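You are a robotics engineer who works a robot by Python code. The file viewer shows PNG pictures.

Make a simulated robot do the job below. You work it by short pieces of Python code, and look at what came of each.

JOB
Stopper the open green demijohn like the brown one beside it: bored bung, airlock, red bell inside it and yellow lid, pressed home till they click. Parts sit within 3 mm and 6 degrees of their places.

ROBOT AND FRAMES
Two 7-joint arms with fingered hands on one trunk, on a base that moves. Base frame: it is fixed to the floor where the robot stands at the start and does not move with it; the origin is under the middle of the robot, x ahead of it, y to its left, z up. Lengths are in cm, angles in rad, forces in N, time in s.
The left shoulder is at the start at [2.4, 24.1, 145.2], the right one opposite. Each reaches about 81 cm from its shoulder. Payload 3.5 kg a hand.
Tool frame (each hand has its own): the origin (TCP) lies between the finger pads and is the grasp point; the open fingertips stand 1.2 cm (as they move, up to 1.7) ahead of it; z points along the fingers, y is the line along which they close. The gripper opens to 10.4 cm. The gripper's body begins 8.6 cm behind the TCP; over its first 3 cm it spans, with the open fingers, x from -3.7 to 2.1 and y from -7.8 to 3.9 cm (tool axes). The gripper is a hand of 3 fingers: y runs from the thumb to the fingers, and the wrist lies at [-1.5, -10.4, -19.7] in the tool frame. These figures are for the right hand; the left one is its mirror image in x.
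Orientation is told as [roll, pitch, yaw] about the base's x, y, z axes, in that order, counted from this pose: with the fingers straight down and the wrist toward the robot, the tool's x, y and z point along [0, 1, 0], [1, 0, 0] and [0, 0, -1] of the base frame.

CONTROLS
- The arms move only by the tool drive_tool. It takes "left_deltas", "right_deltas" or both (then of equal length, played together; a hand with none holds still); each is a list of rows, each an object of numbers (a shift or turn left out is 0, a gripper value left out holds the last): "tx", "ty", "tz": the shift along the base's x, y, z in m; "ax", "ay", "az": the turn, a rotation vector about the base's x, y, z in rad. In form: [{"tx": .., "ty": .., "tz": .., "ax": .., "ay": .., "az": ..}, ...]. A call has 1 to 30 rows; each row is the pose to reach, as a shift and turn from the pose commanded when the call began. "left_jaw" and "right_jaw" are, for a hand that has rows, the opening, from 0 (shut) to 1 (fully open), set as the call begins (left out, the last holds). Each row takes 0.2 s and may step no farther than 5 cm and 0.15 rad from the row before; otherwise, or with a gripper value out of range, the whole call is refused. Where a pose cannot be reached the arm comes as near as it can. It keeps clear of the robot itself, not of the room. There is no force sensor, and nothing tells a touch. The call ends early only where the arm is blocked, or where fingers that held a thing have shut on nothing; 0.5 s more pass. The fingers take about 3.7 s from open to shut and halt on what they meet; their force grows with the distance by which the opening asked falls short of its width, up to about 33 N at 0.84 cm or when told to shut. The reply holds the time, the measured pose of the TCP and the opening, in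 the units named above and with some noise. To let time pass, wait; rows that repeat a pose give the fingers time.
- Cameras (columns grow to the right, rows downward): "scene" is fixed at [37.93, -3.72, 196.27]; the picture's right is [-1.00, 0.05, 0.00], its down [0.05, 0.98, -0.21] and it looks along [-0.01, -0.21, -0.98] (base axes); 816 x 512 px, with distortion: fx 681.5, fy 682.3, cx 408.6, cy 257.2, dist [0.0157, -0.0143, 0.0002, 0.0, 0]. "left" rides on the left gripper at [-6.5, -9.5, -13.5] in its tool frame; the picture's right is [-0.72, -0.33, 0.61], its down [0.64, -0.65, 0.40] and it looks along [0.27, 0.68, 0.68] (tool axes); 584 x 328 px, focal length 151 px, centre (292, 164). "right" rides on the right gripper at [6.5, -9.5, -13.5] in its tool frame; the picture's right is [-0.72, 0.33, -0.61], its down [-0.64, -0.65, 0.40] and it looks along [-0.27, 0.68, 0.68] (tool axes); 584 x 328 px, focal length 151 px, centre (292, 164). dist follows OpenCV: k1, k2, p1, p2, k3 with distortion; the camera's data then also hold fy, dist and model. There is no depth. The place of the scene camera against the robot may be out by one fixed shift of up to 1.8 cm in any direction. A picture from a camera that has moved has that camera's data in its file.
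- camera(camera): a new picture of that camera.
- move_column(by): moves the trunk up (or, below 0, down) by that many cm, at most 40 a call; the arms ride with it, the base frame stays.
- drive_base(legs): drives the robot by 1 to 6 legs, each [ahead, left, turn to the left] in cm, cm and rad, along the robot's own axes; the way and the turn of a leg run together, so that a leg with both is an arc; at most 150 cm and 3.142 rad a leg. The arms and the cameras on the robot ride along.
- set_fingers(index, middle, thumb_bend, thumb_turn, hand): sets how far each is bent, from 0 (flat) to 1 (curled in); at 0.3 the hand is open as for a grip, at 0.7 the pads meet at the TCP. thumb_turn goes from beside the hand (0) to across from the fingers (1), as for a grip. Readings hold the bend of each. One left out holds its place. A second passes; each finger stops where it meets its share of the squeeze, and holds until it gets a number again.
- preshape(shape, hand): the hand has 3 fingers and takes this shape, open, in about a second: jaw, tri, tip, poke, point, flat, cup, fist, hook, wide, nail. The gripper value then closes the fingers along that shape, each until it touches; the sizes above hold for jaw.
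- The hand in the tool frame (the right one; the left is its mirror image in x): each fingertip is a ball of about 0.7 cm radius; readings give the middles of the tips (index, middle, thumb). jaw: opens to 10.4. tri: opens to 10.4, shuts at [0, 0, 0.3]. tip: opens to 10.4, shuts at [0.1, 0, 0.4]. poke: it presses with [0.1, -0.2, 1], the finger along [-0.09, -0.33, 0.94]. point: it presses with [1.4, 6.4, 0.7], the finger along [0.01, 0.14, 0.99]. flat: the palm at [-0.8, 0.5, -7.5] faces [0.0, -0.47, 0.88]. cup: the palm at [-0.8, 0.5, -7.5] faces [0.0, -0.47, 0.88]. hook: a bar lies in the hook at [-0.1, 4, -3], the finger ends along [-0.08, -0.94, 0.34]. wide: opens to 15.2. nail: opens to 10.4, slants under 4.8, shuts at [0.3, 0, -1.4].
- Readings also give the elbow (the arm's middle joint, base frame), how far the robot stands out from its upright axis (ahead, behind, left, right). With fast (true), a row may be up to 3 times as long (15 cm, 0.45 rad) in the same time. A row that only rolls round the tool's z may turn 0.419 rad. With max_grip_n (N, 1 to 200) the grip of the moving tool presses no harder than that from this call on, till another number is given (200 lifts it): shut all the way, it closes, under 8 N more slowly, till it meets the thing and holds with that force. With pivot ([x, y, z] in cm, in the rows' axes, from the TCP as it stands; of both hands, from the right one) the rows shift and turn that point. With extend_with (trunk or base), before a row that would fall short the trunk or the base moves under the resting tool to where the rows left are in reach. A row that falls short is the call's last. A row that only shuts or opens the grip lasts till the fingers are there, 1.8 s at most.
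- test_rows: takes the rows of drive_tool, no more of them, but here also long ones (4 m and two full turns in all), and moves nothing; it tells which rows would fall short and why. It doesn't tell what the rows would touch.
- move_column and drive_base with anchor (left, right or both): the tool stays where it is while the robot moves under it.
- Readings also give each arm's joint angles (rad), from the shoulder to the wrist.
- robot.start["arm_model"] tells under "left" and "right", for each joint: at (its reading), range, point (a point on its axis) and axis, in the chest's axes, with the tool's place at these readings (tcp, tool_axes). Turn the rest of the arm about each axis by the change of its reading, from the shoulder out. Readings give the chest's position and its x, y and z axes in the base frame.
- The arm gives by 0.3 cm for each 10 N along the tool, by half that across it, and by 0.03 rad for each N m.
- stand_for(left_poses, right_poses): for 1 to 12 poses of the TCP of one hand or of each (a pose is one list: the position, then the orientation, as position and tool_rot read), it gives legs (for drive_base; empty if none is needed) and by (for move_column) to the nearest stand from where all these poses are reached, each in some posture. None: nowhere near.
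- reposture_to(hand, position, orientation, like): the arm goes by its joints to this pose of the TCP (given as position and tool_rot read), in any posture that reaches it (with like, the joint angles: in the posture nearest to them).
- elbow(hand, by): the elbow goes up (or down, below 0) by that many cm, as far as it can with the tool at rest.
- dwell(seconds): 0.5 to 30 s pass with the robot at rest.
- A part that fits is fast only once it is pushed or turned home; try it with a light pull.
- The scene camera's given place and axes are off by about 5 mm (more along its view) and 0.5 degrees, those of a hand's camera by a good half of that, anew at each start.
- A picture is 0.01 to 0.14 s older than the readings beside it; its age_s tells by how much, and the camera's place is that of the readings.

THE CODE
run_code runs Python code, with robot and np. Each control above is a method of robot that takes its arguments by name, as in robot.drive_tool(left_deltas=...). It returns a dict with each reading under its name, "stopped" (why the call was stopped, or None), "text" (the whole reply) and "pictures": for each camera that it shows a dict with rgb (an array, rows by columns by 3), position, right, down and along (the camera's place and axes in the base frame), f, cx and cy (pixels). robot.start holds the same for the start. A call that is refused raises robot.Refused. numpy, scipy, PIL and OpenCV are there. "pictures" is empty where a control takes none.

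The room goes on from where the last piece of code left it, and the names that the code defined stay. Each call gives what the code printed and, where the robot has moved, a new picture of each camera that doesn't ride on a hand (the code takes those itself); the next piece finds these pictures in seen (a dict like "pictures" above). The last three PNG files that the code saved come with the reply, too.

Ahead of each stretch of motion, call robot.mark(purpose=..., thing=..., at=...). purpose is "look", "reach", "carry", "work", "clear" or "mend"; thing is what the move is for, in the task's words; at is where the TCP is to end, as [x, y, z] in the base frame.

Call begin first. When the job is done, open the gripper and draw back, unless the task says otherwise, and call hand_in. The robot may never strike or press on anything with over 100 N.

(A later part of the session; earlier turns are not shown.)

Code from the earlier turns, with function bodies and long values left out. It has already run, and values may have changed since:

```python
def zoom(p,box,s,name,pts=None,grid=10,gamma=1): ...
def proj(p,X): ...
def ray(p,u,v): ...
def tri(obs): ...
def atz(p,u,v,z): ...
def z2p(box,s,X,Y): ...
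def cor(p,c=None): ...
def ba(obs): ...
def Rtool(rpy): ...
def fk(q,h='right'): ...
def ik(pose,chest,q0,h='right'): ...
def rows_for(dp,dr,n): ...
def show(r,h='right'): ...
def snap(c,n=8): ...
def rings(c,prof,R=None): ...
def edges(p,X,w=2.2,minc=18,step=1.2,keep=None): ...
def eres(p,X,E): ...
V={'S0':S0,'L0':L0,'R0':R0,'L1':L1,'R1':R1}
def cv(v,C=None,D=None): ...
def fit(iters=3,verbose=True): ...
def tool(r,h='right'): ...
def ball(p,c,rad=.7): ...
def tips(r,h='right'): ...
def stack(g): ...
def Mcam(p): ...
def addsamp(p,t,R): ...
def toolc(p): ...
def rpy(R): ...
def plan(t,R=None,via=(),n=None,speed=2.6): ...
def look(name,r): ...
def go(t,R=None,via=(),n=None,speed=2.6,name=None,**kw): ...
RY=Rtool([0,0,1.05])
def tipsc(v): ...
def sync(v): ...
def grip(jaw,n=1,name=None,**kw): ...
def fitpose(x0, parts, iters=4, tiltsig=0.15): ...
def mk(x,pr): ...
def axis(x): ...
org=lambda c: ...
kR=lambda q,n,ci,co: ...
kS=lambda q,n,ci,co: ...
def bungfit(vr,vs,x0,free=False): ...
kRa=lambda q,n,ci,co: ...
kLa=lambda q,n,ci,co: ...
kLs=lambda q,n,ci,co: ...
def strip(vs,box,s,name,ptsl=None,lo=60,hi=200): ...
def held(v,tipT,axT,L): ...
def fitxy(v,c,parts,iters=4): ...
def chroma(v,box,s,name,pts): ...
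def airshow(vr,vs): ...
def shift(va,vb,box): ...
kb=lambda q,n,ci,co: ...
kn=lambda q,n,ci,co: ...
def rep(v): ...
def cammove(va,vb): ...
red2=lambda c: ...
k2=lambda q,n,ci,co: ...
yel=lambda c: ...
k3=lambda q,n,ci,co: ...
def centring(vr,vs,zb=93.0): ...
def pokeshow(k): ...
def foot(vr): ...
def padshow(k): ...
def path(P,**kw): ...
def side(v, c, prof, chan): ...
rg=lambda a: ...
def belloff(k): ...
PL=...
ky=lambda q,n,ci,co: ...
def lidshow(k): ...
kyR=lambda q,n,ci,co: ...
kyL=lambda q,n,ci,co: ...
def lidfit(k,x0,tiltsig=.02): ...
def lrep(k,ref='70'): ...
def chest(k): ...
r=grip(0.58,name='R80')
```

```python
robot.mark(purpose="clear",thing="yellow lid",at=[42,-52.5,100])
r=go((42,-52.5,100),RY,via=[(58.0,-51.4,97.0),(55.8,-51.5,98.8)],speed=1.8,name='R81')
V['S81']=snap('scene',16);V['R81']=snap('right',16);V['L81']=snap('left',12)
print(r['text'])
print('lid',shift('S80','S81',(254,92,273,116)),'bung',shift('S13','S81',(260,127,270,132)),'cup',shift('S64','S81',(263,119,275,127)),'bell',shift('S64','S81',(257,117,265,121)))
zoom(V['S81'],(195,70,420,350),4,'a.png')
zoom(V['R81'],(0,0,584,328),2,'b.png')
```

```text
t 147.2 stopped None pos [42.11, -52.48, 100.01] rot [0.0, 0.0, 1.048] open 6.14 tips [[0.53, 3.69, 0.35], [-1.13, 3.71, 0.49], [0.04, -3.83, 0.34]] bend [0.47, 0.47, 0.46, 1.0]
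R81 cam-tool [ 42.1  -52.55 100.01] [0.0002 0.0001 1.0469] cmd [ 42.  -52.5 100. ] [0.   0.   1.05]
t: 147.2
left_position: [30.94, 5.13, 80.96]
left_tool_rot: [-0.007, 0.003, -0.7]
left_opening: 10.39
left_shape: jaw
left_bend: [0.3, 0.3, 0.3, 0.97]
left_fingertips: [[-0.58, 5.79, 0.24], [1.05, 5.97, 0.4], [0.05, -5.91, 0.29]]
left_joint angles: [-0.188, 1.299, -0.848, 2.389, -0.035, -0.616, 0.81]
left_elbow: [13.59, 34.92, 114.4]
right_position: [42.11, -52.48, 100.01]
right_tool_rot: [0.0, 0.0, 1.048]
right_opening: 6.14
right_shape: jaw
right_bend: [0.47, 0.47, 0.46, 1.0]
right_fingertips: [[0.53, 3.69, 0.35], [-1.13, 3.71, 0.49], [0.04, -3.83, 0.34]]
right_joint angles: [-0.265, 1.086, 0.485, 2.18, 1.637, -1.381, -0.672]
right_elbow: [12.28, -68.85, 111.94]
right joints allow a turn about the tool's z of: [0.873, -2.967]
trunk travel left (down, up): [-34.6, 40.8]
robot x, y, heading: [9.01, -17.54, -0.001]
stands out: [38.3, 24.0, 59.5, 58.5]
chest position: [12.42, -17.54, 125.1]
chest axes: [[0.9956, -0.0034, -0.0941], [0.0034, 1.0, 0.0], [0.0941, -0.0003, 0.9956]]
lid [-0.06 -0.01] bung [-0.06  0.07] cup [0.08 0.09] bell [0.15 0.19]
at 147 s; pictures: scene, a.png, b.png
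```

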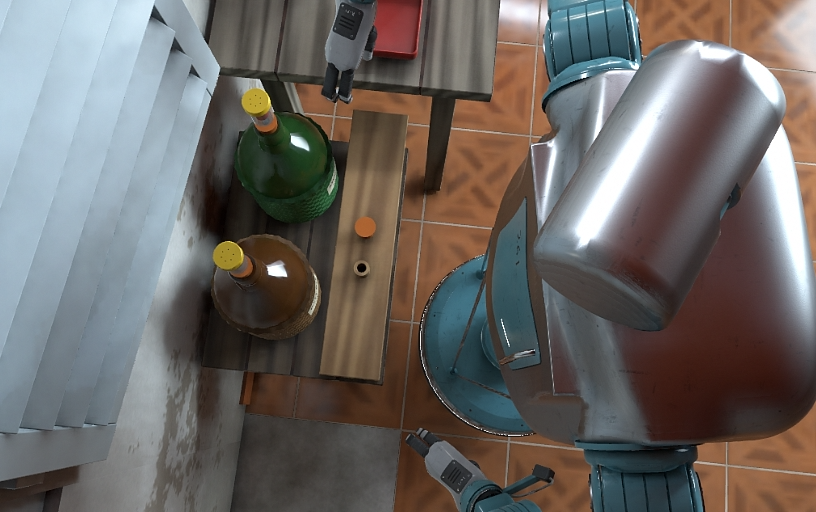

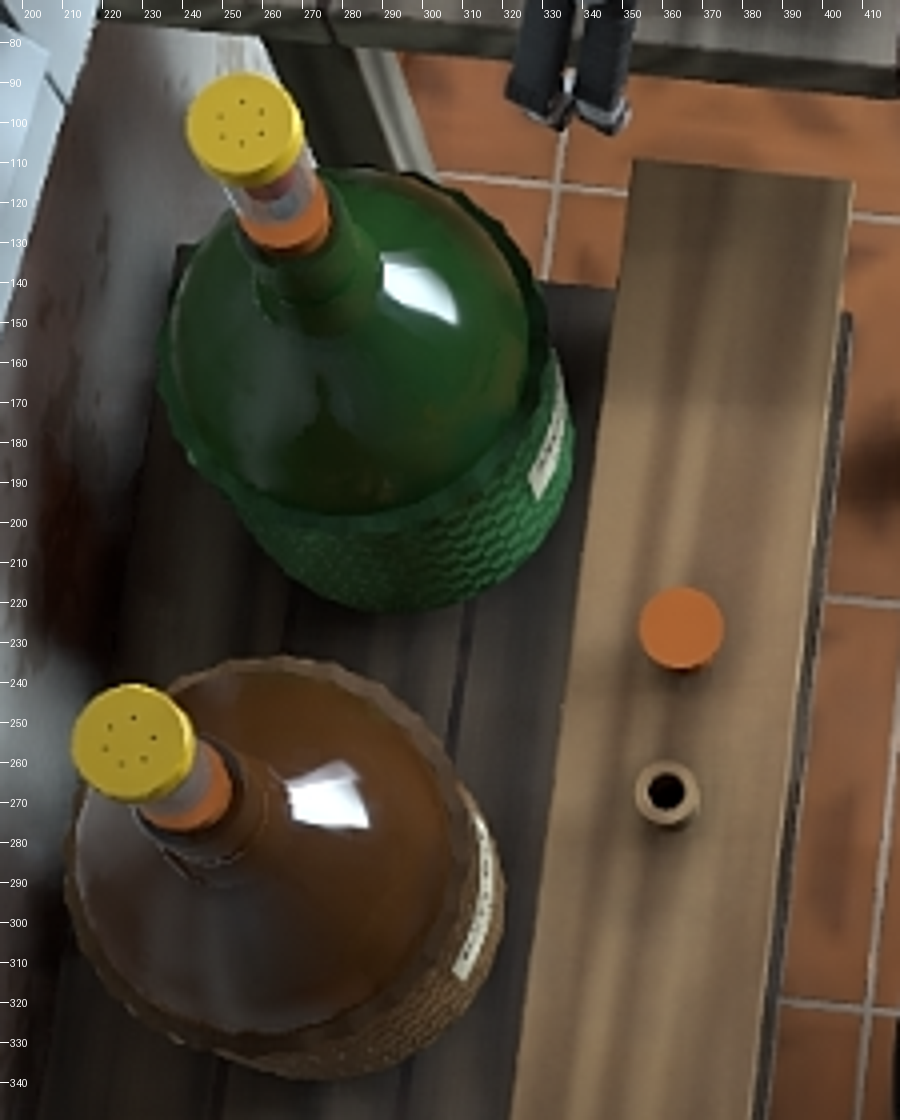

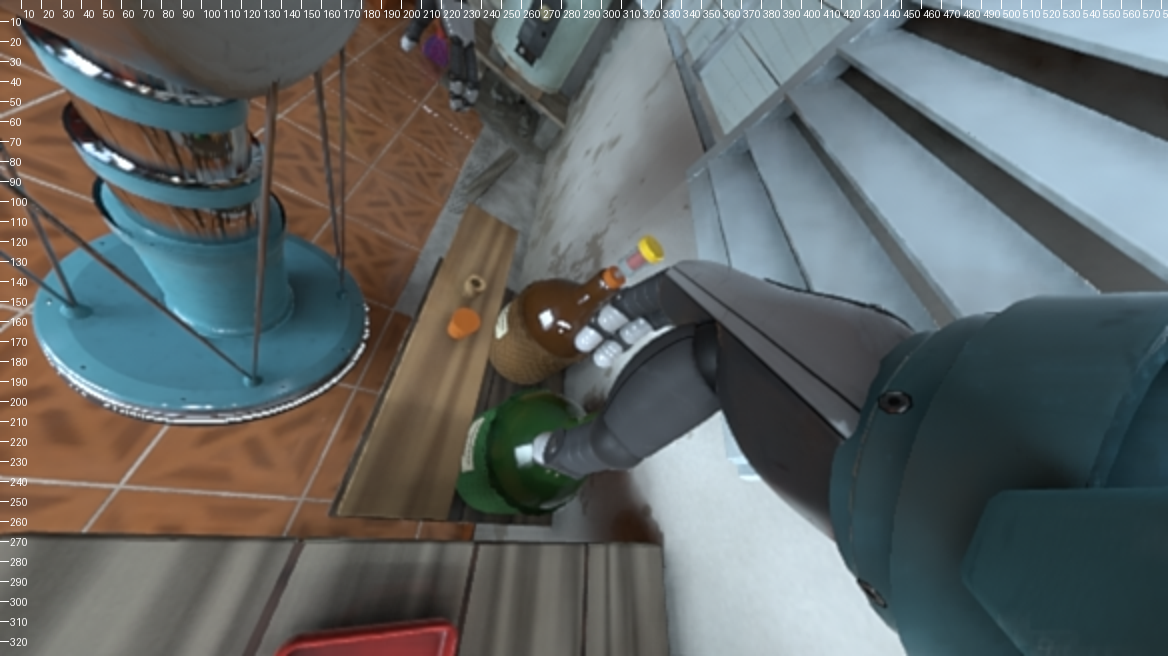

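```python
kS3=lambda q,n,ci,co:yel(ci) and not yel(co)
xg=fitpose([58.2,-51.8,94.35,0,0],[('R80',PL,2.2,kyR),('S81',PL,1.8,kS3)],tiltsig=.08)
xb=fitpose([62.65,-27.12,94.3,0,0],[('R80',PL,1.8,kS3),('R81',PL,1.8,kS3),('S81',PL,1.8,kS3)],tiltsig=.08)
foot('R80')
for nm,b in [('green jar',(240,170,335,222)),('brown jar',(215,290,320,338)),('brown lid',(210,238,246,272)),('solid bung',(352,214,378,240)),('holder',(351,257,372,279)),('red tray',(385,20,425,62))]:
    print(nm,shift('S0','S81',b))
strip(['S0','S81'],(190,0,510,400),2,'a.png',lo=0,hi=255)
strip(['S64','S81'],(236,80,284,138),12,'b.png',lo=20,hi=220)
```

```text
pose [ 58.22 -51.75  94.31] tilt deg [-0.9 -0.4] sd [0.008 0.01  0.013 0.011 0.009] [(59, 0.28), (61, 0.28)]
pose [ 62.64 -27.13  94.31] tilt deg [-0.8  0.4] sd [0.012 0.013 0.012 0.008 0.01 ] [(50, 0.19), (34, 0.29), (49, 0.39)]
R80 bell foot [ 58.27 -51.72] cup [ 58.33 -51.78] off [-0.05  0.06]
green jar [-0.01 -0.01]
brown jar [0.   0.02]
brown lid [-0.01 -0.02]
solid bung [-0.02  0.  ]
holder [ 0.37 -0.55]
red tray [ 0.   -0.01]
at 147 s; pictures: a.png, b.png
```

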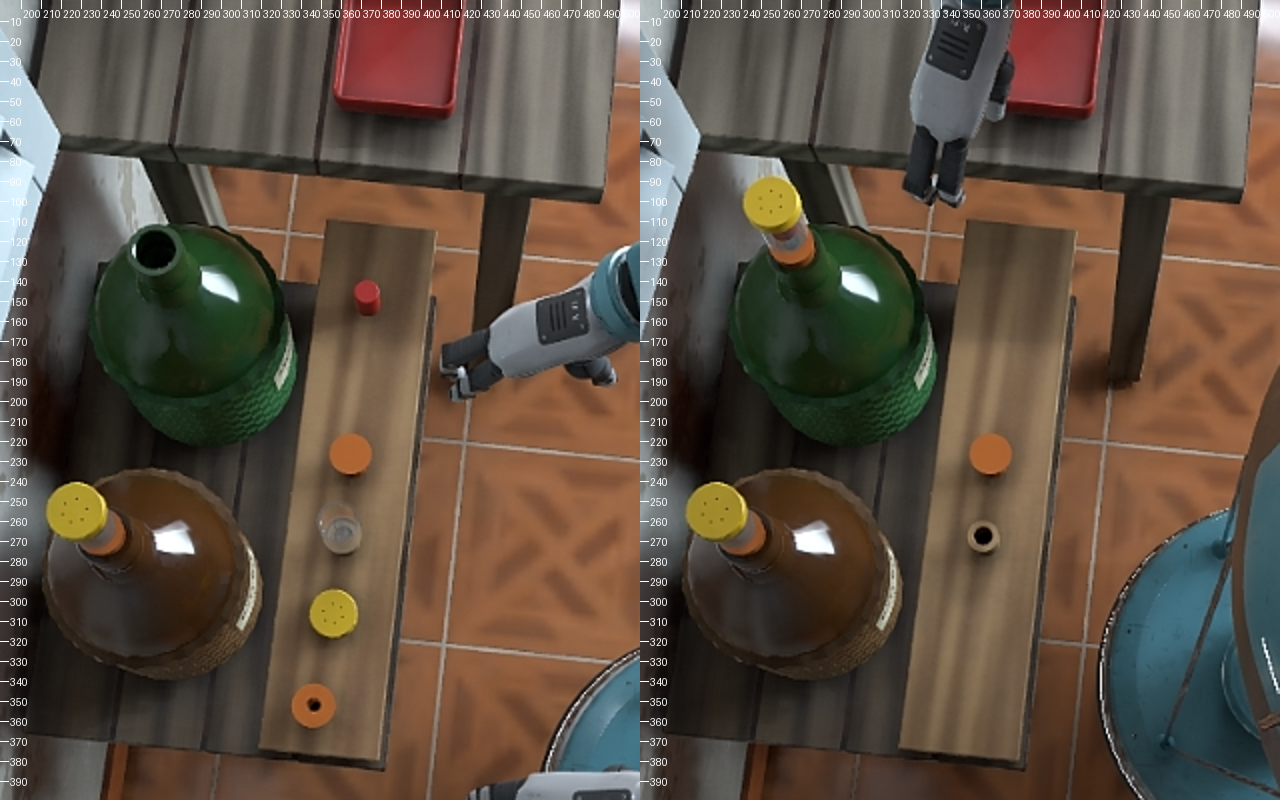

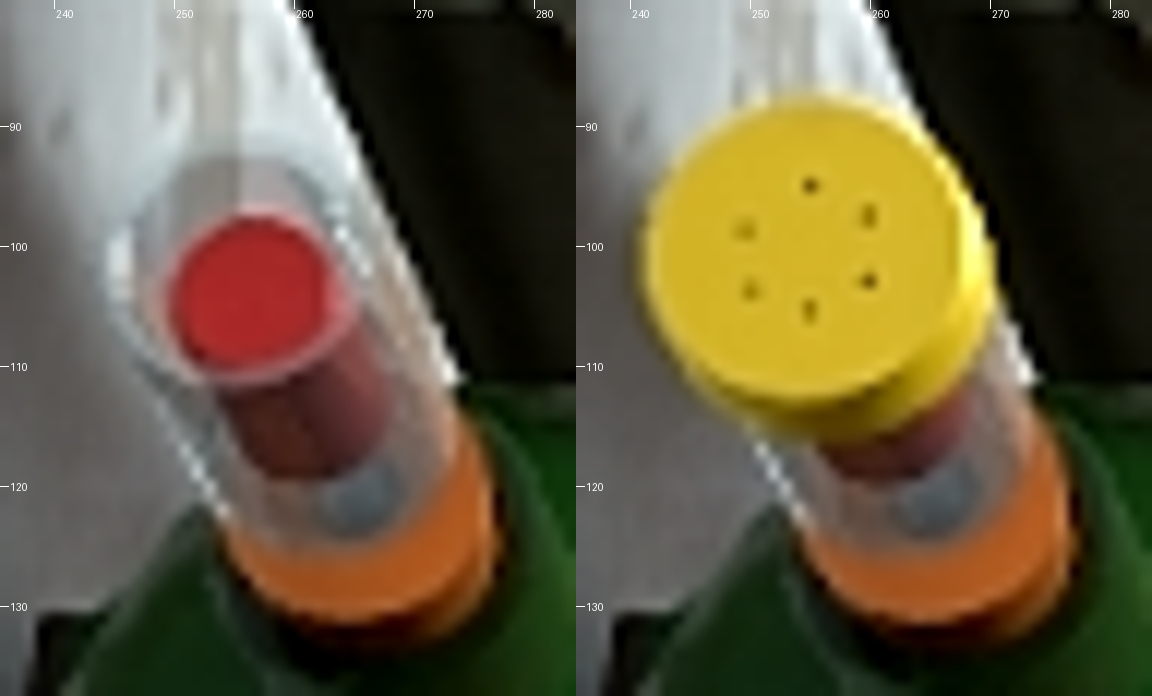

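Request:
hand_in()

```text
Handed in.
```

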